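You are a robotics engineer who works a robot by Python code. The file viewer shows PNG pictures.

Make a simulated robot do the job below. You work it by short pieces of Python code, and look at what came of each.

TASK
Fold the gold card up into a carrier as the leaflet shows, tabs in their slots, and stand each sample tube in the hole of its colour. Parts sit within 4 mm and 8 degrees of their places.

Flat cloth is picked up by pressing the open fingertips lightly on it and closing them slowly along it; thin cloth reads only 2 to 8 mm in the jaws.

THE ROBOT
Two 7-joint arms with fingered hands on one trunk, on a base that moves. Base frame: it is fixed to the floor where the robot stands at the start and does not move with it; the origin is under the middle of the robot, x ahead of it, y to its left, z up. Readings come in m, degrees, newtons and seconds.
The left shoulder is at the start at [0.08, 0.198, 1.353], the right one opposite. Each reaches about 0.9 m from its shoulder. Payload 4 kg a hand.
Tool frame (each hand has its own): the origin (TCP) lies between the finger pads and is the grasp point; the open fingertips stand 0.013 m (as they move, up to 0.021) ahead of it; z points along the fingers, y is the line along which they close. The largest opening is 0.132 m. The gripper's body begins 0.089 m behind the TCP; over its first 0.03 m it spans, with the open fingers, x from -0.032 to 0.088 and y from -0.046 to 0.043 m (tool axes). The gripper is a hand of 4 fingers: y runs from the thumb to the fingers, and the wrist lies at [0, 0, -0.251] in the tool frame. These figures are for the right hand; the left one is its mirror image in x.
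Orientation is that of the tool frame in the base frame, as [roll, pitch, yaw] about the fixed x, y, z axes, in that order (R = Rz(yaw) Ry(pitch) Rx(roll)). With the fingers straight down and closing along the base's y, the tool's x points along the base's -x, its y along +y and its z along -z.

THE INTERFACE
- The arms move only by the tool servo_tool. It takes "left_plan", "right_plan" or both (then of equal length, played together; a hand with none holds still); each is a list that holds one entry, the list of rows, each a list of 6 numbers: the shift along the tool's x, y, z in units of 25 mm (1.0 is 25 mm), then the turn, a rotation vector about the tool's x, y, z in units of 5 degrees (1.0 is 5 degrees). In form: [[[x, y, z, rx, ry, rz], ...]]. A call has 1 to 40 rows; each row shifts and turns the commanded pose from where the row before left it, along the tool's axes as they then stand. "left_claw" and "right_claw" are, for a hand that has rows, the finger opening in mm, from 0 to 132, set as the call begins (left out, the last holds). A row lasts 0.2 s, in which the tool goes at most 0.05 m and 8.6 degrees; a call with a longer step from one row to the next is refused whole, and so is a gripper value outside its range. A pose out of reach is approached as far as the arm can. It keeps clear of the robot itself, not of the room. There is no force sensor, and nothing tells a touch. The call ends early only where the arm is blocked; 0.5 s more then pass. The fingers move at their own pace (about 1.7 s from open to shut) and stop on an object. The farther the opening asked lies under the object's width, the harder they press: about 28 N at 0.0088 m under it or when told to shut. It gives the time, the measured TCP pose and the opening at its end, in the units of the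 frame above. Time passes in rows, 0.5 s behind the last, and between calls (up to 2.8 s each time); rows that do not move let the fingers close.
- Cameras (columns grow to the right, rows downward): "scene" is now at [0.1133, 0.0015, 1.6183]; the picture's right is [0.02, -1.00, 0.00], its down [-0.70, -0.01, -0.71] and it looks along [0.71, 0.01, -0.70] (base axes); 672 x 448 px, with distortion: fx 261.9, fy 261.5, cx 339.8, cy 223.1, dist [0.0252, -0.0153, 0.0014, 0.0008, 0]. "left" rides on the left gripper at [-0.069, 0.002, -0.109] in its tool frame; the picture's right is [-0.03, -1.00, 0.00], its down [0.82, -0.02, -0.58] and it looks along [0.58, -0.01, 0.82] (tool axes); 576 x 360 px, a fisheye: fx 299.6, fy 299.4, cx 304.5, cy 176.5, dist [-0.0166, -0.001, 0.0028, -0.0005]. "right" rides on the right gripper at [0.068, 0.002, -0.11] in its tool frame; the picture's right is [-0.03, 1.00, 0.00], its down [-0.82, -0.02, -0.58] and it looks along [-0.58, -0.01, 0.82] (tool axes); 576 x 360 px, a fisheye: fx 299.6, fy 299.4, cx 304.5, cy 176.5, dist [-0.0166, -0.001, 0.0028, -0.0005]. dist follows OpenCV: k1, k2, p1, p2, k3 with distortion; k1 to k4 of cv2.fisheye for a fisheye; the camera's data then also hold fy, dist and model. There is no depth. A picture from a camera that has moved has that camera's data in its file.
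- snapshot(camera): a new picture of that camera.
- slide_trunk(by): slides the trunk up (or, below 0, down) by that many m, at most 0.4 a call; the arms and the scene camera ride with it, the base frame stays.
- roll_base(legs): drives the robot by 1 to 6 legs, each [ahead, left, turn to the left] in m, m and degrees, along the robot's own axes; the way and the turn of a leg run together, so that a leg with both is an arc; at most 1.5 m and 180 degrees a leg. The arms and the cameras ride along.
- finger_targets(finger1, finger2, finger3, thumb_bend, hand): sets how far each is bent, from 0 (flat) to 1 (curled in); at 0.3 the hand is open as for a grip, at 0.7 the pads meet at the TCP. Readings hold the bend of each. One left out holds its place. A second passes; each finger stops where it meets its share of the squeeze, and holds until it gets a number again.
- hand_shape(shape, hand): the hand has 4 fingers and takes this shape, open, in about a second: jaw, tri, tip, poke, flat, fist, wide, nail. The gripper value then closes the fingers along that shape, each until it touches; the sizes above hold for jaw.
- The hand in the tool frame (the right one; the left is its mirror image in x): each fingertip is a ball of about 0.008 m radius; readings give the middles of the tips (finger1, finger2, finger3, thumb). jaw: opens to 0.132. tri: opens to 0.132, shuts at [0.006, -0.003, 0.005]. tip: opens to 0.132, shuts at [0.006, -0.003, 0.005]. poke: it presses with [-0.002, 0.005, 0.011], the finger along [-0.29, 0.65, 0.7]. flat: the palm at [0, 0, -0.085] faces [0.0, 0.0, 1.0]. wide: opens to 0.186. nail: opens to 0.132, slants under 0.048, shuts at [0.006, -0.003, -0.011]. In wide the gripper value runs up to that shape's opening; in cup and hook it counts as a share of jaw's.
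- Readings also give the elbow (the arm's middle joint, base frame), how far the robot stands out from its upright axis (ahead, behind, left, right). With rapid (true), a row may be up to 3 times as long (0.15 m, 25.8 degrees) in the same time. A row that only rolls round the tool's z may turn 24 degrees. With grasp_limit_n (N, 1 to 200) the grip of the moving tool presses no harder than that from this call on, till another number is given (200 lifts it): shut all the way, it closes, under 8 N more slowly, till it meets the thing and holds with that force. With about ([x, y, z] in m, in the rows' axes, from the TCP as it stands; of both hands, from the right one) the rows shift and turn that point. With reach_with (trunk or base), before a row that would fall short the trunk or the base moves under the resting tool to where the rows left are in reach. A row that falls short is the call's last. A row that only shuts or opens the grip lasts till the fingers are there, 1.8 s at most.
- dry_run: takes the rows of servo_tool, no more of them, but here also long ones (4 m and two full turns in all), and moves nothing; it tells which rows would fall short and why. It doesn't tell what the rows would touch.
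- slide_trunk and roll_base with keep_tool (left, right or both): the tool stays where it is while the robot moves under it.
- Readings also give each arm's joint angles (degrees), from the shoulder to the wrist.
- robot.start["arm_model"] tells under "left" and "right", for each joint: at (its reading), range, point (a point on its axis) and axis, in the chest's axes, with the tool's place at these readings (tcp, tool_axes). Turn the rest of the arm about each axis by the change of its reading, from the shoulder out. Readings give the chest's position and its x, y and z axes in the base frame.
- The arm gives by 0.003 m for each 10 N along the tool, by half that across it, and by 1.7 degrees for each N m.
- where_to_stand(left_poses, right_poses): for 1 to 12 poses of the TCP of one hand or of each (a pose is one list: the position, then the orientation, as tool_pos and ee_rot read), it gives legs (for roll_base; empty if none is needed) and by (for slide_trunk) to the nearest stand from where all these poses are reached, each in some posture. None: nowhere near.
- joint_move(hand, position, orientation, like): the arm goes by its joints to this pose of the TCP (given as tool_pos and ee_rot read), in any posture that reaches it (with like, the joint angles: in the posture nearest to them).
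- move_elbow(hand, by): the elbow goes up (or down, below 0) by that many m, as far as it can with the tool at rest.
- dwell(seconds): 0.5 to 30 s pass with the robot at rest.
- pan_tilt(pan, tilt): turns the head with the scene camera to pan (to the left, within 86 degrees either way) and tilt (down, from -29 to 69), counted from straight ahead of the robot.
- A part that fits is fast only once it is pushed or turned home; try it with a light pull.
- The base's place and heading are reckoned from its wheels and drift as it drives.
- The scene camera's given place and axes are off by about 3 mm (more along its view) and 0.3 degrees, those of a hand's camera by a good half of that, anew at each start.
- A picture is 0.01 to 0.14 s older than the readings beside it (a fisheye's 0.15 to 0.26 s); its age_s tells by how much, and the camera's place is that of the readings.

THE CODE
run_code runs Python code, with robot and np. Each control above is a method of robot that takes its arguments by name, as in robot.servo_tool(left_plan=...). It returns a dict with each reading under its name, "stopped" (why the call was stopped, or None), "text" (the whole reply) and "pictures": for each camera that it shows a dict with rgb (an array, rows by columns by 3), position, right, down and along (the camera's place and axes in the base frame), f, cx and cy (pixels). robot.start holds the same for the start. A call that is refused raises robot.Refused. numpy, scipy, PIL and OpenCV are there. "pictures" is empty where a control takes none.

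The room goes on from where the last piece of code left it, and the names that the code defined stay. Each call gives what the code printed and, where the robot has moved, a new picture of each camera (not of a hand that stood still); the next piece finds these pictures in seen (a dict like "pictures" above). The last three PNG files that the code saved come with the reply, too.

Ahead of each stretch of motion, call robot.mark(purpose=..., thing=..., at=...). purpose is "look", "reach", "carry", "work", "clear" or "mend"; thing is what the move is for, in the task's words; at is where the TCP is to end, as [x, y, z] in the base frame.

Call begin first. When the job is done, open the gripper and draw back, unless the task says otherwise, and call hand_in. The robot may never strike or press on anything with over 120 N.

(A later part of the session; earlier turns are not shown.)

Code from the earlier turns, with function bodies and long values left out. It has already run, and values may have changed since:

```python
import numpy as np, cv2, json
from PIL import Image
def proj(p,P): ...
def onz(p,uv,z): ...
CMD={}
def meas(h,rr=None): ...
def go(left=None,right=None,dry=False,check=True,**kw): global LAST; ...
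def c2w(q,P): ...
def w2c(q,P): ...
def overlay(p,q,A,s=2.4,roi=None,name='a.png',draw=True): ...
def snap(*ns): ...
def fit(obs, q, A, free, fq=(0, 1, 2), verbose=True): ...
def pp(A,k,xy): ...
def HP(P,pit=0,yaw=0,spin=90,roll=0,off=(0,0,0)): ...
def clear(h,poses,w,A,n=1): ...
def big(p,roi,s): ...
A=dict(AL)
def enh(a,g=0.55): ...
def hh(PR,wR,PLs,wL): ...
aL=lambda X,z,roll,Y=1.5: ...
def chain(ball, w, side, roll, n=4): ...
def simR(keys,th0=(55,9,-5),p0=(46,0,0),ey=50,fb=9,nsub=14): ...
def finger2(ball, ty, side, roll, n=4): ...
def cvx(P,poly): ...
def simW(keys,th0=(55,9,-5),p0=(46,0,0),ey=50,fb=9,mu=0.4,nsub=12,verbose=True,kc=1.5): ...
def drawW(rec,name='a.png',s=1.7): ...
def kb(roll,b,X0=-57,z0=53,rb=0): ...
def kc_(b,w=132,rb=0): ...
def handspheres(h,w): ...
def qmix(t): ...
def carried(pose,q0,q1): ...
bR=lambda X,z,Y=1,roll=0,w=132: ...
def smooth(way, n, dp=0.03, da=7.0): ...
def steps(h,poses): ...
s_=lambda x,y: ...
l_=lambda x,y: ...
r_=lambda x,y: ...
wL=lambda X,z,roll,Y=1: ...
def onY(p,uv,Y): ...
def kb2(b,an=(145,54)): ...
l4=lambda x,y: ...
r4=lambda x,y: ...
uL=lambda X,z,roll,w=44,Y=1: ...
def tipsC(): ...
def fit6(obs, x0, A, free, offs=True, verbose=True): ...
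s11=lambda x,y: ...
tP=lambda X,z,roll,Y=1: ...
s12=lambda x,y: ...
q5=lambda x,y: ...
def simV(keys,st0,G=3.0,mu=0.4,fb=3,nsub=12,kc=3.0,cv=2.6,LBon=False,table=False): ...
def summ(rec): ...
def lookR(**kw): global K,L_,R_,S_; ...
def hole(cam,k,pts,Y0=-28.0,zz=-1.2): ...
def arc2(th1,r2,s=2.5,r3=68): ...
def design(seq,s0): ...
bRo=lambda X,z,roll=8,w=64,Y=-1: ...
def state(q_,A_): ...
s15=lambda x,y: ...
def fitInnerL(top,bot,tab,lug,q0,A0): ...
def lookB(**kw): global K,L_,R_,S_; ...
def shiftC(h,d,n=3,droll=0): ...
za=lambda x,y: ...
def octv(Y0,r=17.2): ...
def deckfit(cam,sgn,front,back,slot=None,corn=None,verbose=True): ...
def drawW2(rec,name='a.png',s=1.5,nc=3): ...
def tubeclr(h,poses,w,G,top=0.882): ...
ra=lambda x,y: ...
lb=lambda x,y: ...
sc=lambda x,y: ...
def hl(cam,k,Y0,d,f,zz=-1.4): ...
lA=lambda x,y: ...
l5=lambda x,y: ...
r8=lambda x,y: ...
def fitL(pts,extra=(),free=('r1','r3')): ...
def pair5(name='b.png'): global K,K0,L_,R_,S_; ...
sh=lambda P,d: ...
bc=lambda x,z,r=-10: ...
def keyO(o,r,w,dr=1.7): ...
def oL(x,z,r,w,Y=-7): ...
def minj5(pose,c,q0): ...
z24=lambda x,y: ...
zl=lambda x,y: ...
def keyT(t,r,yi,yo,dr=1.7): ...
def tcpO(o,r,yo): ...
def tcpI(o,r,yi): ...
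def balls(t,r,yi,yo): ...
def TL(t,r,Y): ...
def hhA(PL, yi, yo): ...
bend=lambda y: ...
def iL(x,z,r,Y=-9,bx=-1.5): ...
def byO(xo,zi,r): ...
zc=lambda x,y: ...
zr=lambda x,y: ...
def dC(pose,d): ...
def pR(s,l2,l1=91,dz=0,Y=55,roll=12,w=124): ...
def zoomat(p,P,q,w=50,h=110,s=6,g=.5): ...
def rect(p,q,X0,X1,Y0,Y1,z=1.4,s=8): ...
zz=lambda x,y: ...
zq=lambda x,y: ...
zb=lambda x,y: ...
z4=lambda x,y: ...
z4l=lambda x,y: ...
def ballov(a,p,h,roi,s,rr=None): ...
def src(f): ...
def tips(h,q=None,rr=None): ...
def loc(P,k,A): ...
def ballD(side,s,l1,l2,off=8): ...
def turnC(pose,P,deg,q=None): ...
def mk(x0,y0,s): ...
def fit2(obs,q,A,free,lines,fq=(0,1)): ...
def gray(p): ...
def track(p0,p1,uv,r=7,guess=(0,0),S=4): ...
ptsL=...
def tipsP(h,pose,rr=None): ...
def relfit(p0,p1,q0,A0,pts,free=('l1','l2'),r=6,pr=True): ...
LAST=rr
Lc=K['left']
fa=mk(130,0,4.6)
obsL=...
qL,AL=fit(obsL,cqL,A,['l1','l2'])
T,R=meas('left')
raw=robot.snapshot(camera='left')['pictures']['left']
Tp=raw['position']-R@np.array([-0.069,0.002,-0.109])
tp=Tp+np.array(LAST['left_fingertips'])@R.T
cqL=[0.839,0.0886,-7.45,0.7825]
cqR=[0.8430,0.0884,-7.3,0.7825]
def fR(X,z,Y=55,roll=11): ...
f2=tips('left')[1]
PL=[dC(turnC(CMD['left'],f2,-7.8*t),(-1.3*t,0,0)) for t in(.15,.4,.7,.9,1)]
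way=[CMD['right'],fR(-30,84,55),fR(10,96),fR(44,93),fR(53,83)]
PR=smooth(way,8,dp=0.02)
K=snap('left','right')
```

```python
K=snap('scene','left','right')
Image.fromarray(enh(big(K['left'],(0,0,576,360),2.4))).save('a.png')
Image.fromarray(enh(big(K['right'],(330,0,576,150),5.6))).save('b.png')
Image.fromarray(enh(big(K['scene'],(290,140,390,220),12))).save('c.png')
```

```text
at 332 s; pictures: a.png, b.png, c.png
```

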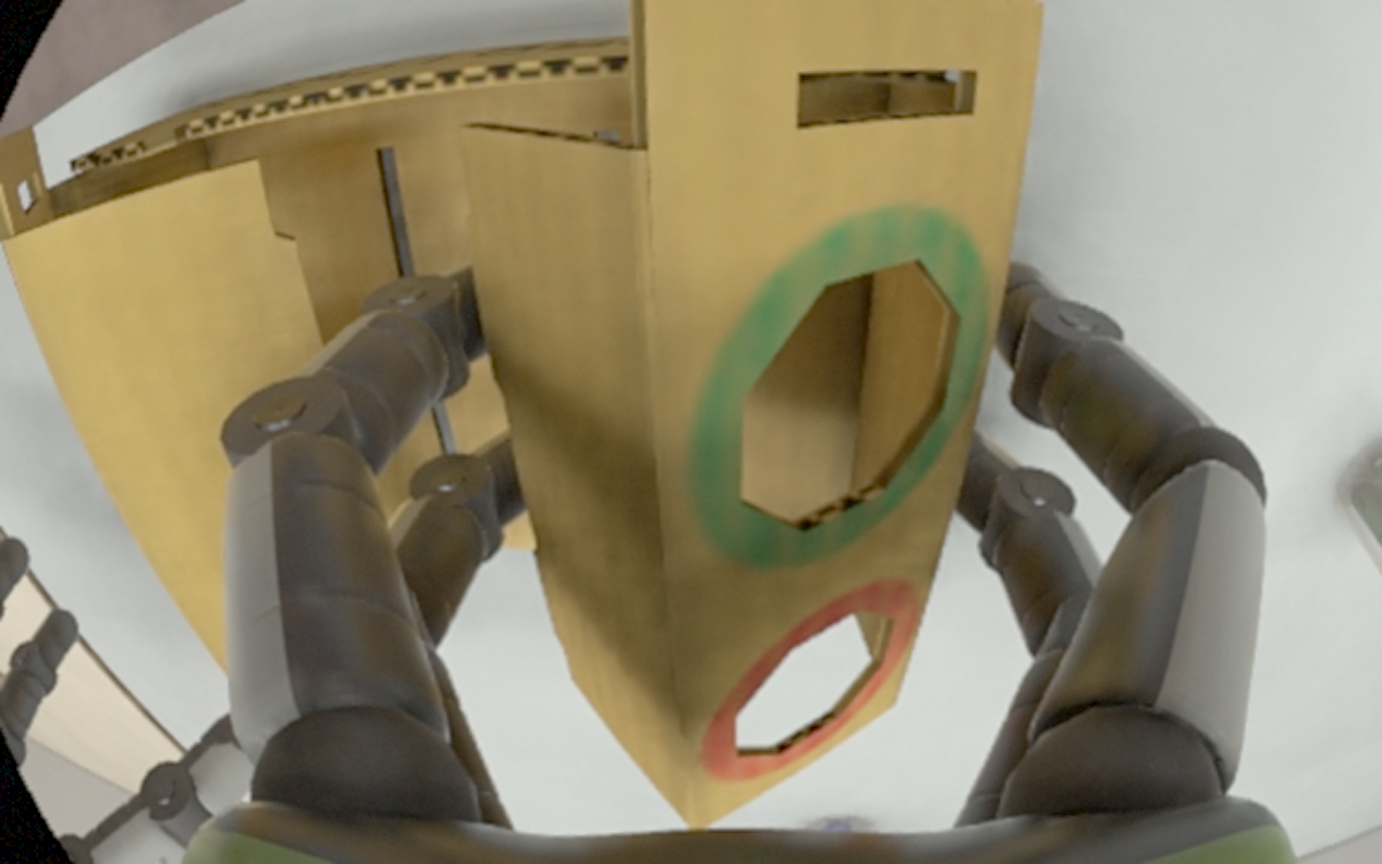

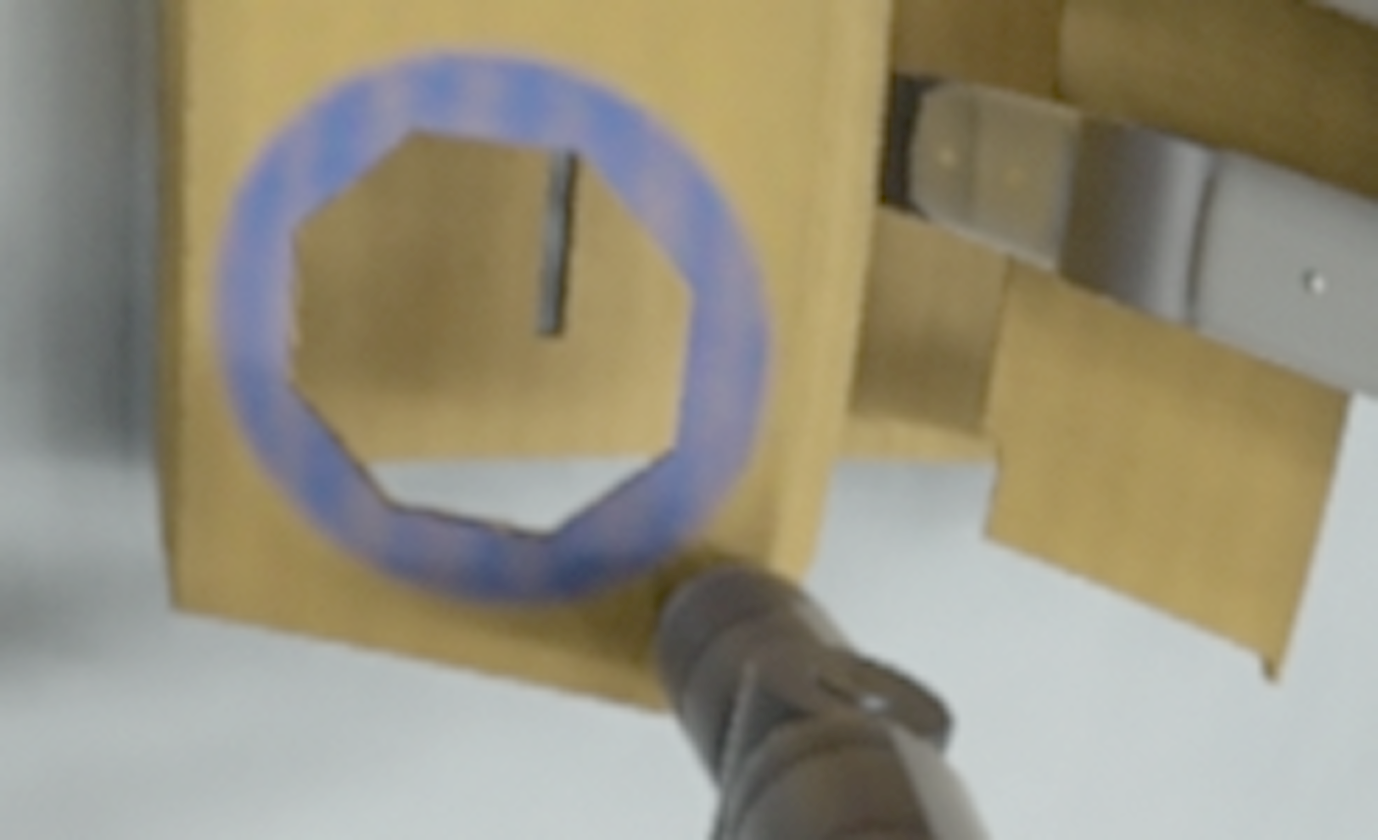

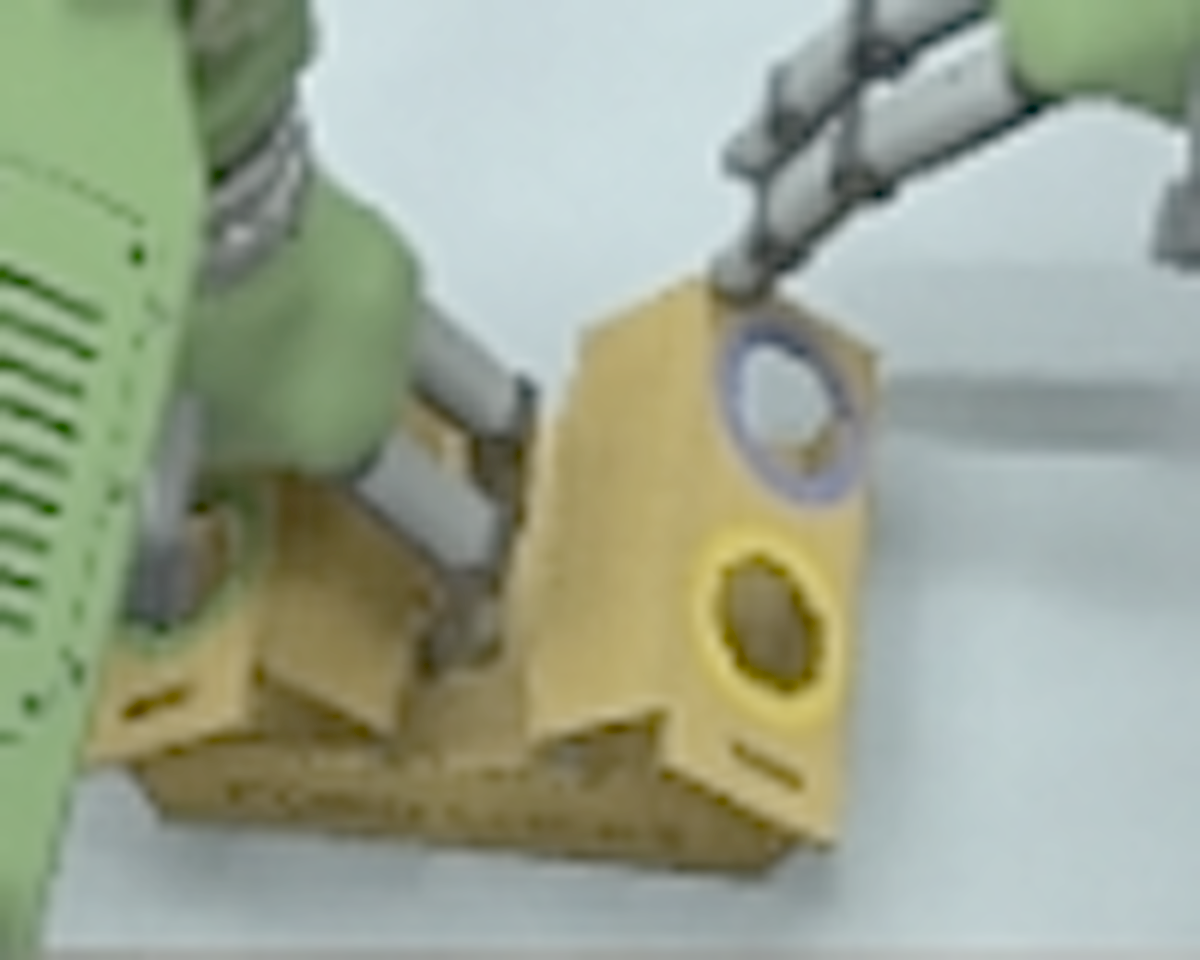

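```python
Lc,Rc,Sc=K['left'],K['right'],K['scene'];fs=mk(290,140,12);fb=mk(330,0,5.6)
obsL=[(Lc,'l2',(54,63.5,-1.2),z24(693,833)),(Lc,'l2',(-1,63.5,-1.2),z24(897,706)),
(Lc,'l2',(39.5,-67.5,-1.2),z24(798,72)),(Lc,'l2',(13.5,-67.5,-1.2),z24(977,69)),(Lc,'l2',(13.5,-62.5,-1.2),z24(974,114)),(Lc,'l2',(39.5,-62.5,-1.2),z24(797,128)),
(Lc,'base',(26.2,-46.5,1.2),z24(376,149)),(Lc,'base',(21.8,-46.5,1.2),z24(393,147)),
(Lc,'l3',(43.5,-58,-1.2),z24(464,127)),(Lc,'l3',(0,-62.5,-1.2),z24(640,151)),(Lc,'l3',(43.5,57,-1.2),z24(572,678)),
(Lc,'r3',(43.5,-58,-1.2),z24(259,160)),(Lc,'r3',(43.5,-45,-1.2),z24(275,234)),(Lc,'r3',(46.5,-44,-1.2),z24(296,240)),(Lc,'r3',(0,-62.5,-1.2),z24(3,240))]
qL,AL=fit(obsL,cqL,dict(A,l1=80,l2=60,l3=85,r1=75,r2=67,r3=80),['l1','l2','l3','r1','r2','r3'])
obsR=[(Rc,'r2',(-1,63.5,-1.2),fb(172,607)),(Rc,'l2',(53.7,63.5,-1.2),fb(1279,684)),(Rc,'l3',(43.5,57,-1.2),fb(984,537)),(Rc,'l3',(46.5,44,-1.2),fb(980,428)),
(Rc,'base',(26.2,46.5,1.2),fb(536,336)),(Rc,'base',(21.8,46.5,1.2),fb(564,337)),(Rc,'base',(77,63.5,0),fb(157,465))]
hole=[(-7.15,-17.25,414,130),(7.15,-17.25,581,148),(17.25,-7.15,694,292),(17.25,7.15,677,450),(7.15,17.25,552,538),(-7.15,17.25,391,508),(-17.25,7.15,288,382),(-17.25,-7.15,293,232)]
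obsR+=[(Rc,'r2',(26.7+a,30.5+b,-1.2),fb(x,y)) for a,b,x,y in hole]
ln=[(Rc,'base',(-77,63.5,1.2),(77,63.5,1.2),fb(*p)) for p in((380,463),(660,455),(840,458),(990,463))]
qR,AR=fit2(obsR,cqR,AL,['r1','r2','l2','l3'],ln,fq=(0,1,2))
overlay(Lc,qL,AL,name='a.png');overlay(Rc,qR,{**AR,'r3':AL['r3']},s=5.6,roi=(330,0,576,150),name='b.png');overlay(Sc,qR,{**AR,'r3':AL['r3']},s=12,roi=(290,140,390,220),name='c.png')
for k in('l3','r3'): print(k,pp(AL,k,(46.5,0)).round(1),pp(AL,k,(0,0)).round(1))
print(tips('left',qL).round(1),tips('right',qR).round(1));print(loc(tips('right',qR)[:1],'r2',AR))
```

```text
[ 0.8359  0.089  -6.2862  0.7825] {'e': 89.0, 'r1': 71.1, 'r2': 68.0, 'r3': 86.9, 'l1': 76.5, 'l2': 63.7, 'l3': 87.2} res [[1.5, -0.2], [-0.4, -3.3], [0.9, 0.8], [-0.6, 0.7], [-1.2, -0.5], [0.5, -0.0], [0.3, 1.0], [0.5, 1.0], [0.1, 2.0], [-0.5, -1.2], [-0.3, -1.4], [0.1, -0.4], [0.7, 1.6], [-0.3, -1.1], [-1.5, -1.3]]
[ 0.841   0.089  -5.447   0.7825] {'e': 89.0, 'r1': 73.3, 'r2': 62.7, 'r3': 86.9, 'l1': 76.5, 'l2': 63.6, 'l3': 84.2} res [[1.2, 2.3], [0.9, -0.2], [-0.4, -0.1], [-0.3, 0.3], [-0.6, 0.5], [-0.6, 0.4], [1.0, 2.4], [-0.2, -0.9], [-0.1, -0.0], [-0.5, -0.8], [-0.8, 0.3], [-1.0, -0.1], [0.3, -0.5], [0.8, -0.4], [0.7, -1.2], [0.9, 0.0], [0.7, 0.0], [0.0, 0.0], [-0.3, 0.0]]
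l3 [[-14.7   0.   43.3]] [[-46.2   0.   77.5]]
r3 [[18.5  0.  43.6]] [[50.7  0.  77. ]]
[[ -8.8 -24.3  23.4]
 [ -7.8  12.4  23.6]
 [-93.2  14.1  16. ]
 [-98.2 -22.4  17.1]] [[ 54.9  54.4  83.7]
 [ 55.5  91.1  82.8]
 [201.8  85.9  53.6]
 [199.5  49.8  53.7]]
[[53.7706 54.4099  5.5133]]
at 332 s; pictures: a.png, b.png, c.png
```

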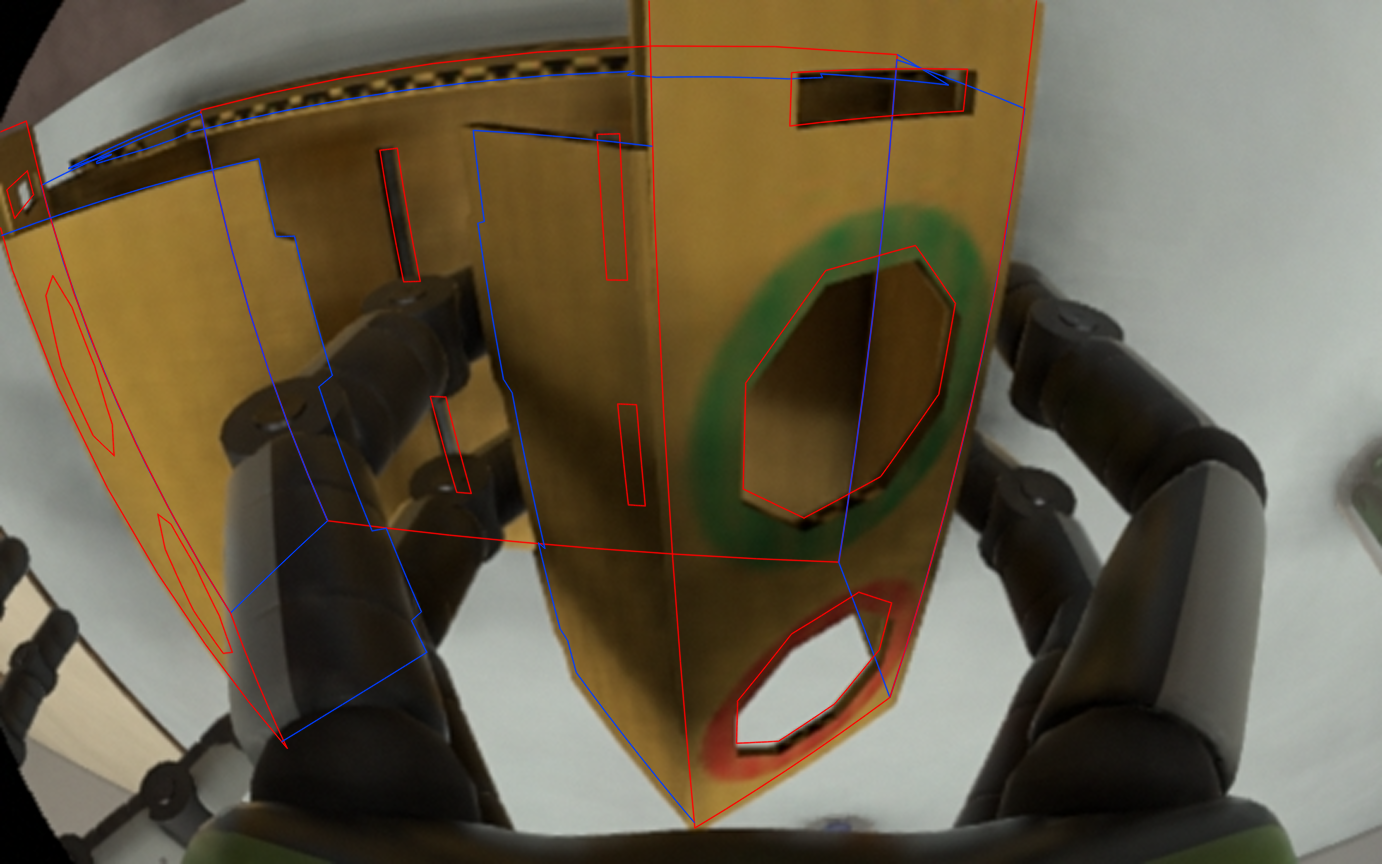

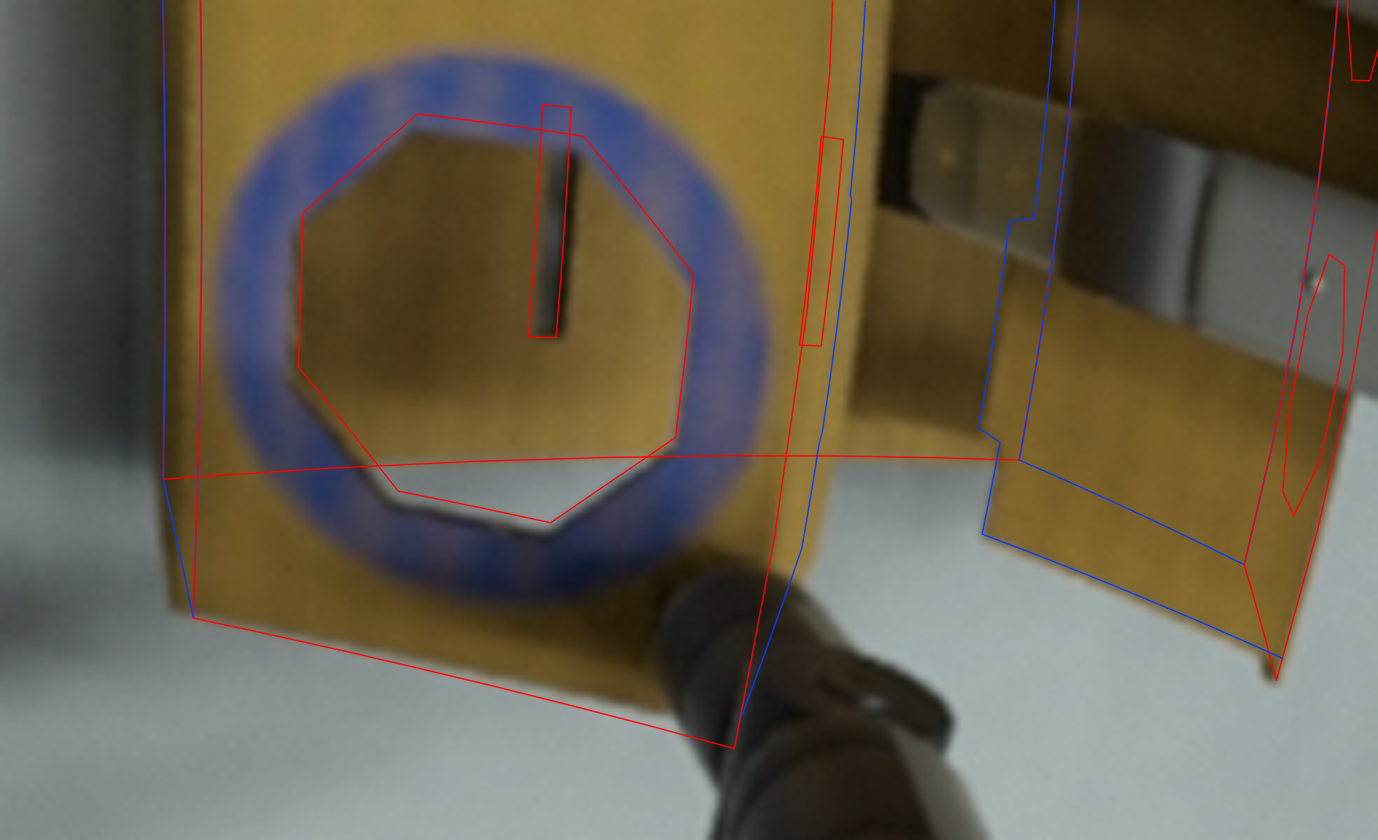

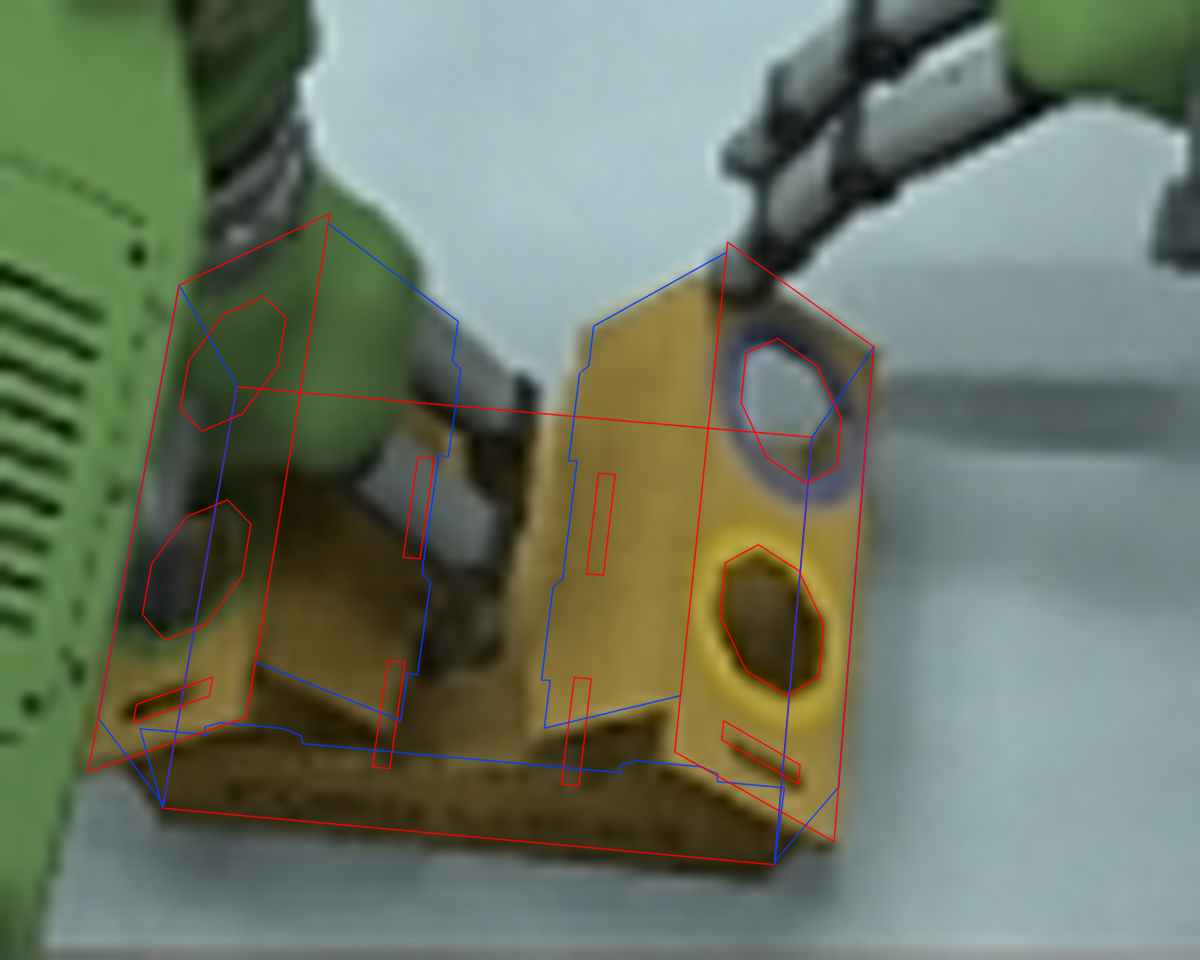

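```python
cqL=[0.8359,0.089,-6.3,0.7825];cqR=[0.841,0.089,-6.0,0.7825]
A.update(l1=76.5,l2=64,l3=85,r1=74,r2=66,r3=84)
cq=cqL
robot.mark(purpose='mend',thing='left deck crease of the card (the box sprang open)',at=dC(CMD['left'],(12,-9,50))[0].tolist())
rr=robot.finger_targets(finger1=0.495,finger2=0.495,finger3=0.44,thumb_bend=0.44,hand='left');LAST=rr
print(np.array(LAST['left_fingertips'])*1000,LAST['left_bend'])
print(tips('left').round(1))
f3=tips('left')[2]
PL=[dC(turnC(CMD['left'],f3,1.2*t),d) for t,d in((.2,(0,-1,6)),(.4,(0,-3,18)),(.6,(0,-5,31)),(.8,(3,-7,43)),(1,(9,-9,50)),(1,(13,-9,51)))]
print([tipsP('left',p)[[1,2]].round(0).tolist() for p in PL])
clear('left',PL,77,A,n=3)
hh([CMD['right']]*len(PL),132,PL,77)
```

```text
[[-17.4  42.2   5.2]
 [ 18.   42.7   4.9]
 [ 18.1 -51.3   6.4]
 [-18.3 -50.7   5.1]] [0.49, 0.49, 0.44, 0.45]
[[ -5.6 -23.4  23.5]
 [ -4.4  12.   23.9]
 [-98.   14.   15.7]
 [-98.2 -22.4  17. ]]
[[[-3.0, 11.0, 30.0], [-97.0, 13.0, 22.0]], [[-3.0, 9.0, 42.0], [-97.0, 11.0, 34.0]], [[-3.0, 8.0, 55.0], [-97.0, 9.0, 47.0]], [[-0.0, 6.0, 67.0], [-94.0, 7.0, 59.0]], [[6.0, 5.0, 74.0], [-88.0, 5.0, 66.0]], [[10.0, 5.0, 75.0], [-84.0, 5.0, 67.0]]]
0:f3.3/l1 -2,th.3/l1 -1,f3.5/l2 3 | 1:f3.1/l2 -3,th.1/l1 -3,f3.0/l1 -3 | 2:f3.0/l2 -2,th.0/l1 -2,th.1/l2 3 | 3:f3.0/l2 6,th.0/l2 6,f2.0/r3 15 | 4:f3.0/l2 7,th.0/l2 11,f2.0/r3 15 | 5:f3.0/l2 5,th.0/l2 11,f2.0/r3 13
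0:f1.0/f2.8 56 | 1:f1.0/f2.6 57 | 2:f1.0/f2.5 58 | 3:f1.0/f2.4 57 | 4:f1.0/f2.3 54 | 5:f1.0/f2.3 51
at 333 s; pictures: scene, left
```

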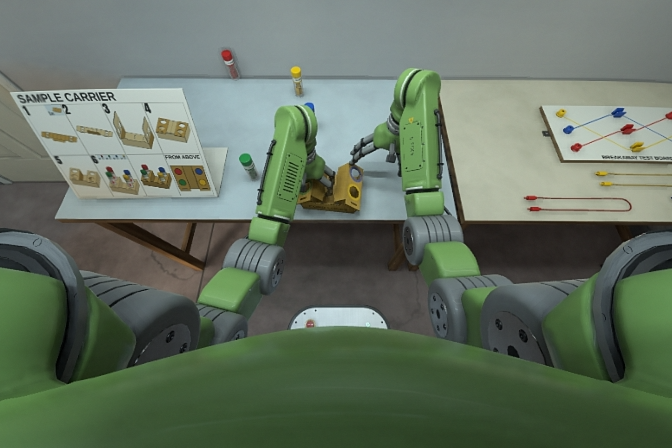

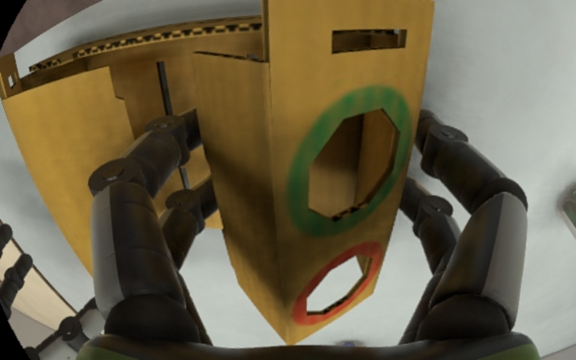

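```python
PL=[dC(turnC(CMD['left'],f3,1.2*t),d) for t,d in((.2,(-.5,-1,6)),(.4,(-1,-3,18)),(.6,(-1,-5,31)),(.8,(2,-7,43)),(1,(9,-9,50)),(1,(15,-9,51)))]
go(left=PL)
print(tips('left').round(1),tips('right').round(1))
K=snap('left','right')
a=overlay(K['left'],cqL,A,name=None);a=ballov(a,K['left'],'left',np.array((0,0,576,360)),2.4);Image.fromarray(a).save('a.png')
overlay(K['right'],cqR,A,s=5.6,roi=(330,0,576,150),name='b.png');
```

```text
t 334.2 stopped None
  left pos [ 1.2227 -0.5378  0.8582] err mm [-1.9  0.3 -1.1] deg [ 0.1 -0.2 -0.1] w 0.078 q [-15.7, -3.8, 55.0, 64.2, 120.9, 152.0, 37.3]
  right pos [ 1.4095 -0.5555  0.8566] err mm [-0.3  2.3  0.3] deg [-0.1  0.3  0.1] w 0.1319 q [-4.3, 15.6, 29.2, 71.5, 130.0, 150.2, 44.8]
NOTE ["left joints allow a turn about the tool's z of: [230.0, -140.0]"]
[[  9.7 -31.8  73.5]
 [ 10.2   3.6  73.9]
 [-83.5   3.9  65.7]
 [-83.  -32.5  66.9]] [[ 54.4  54.8  83.5]
 [ 54.7  91.5  82.5]
 [201.1  87.6  53.6]
 [199.2  51.6  53.8]]
at 334 s; pictures: scene, left, a.png, b.png
```

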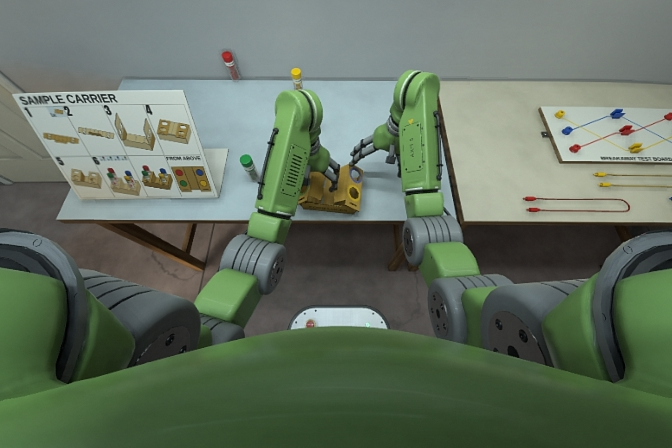

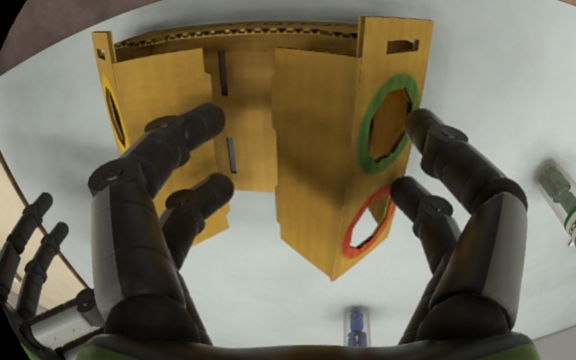

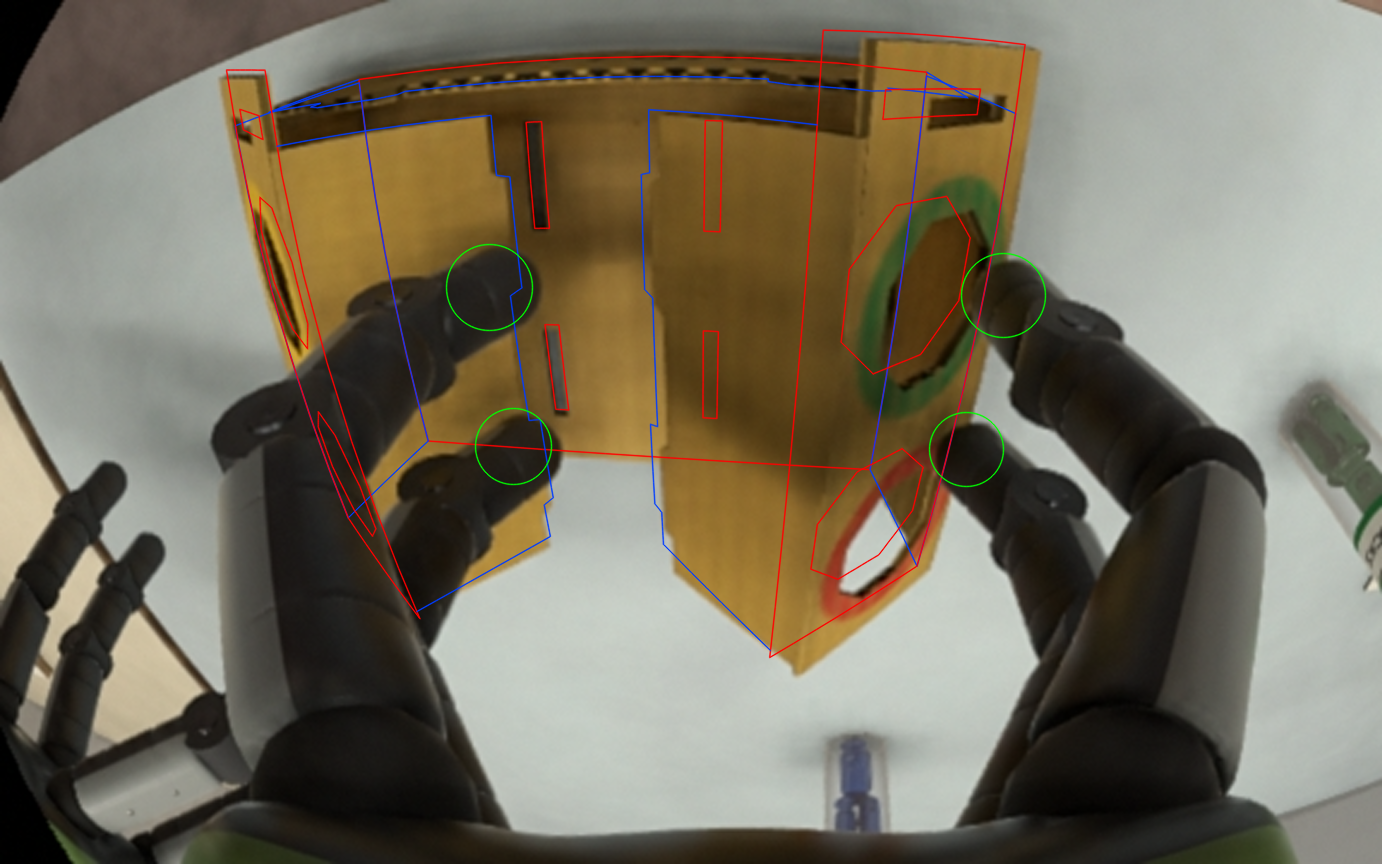

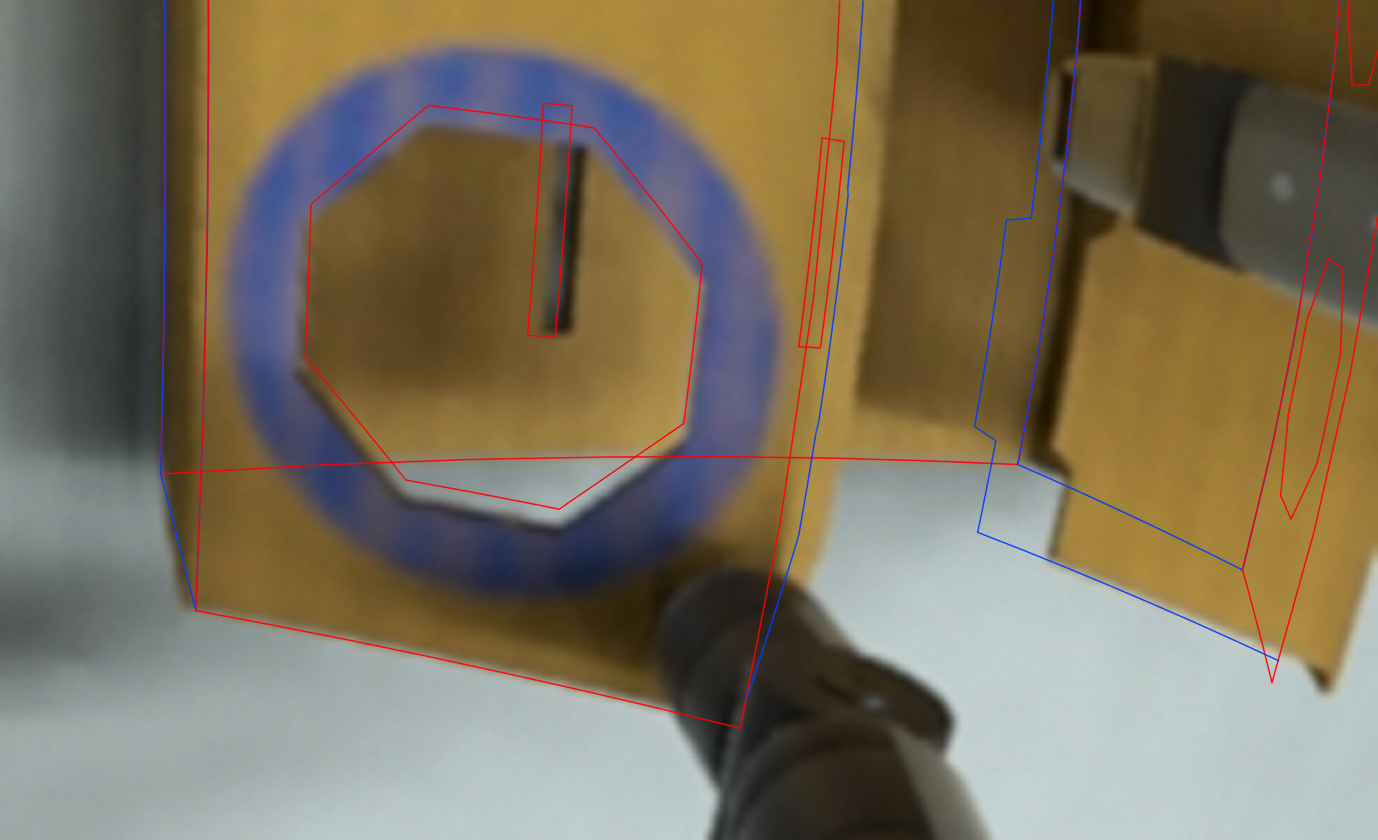

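```python
K=snap('scene','left','right')
Image.fromarray(enh(big(K['left'],(80,0,280,260),5))).save('a.png')
Image.fromarray(enh(big(K['left'],(250,0,450,290),4.6))).save('b.png')
Image.fromarray(enh(big(K['right'],(330,0,576,150),5.6))).save('c.png')
```

```text
at 334 s; pictures: a.png, b.png, c.png
```

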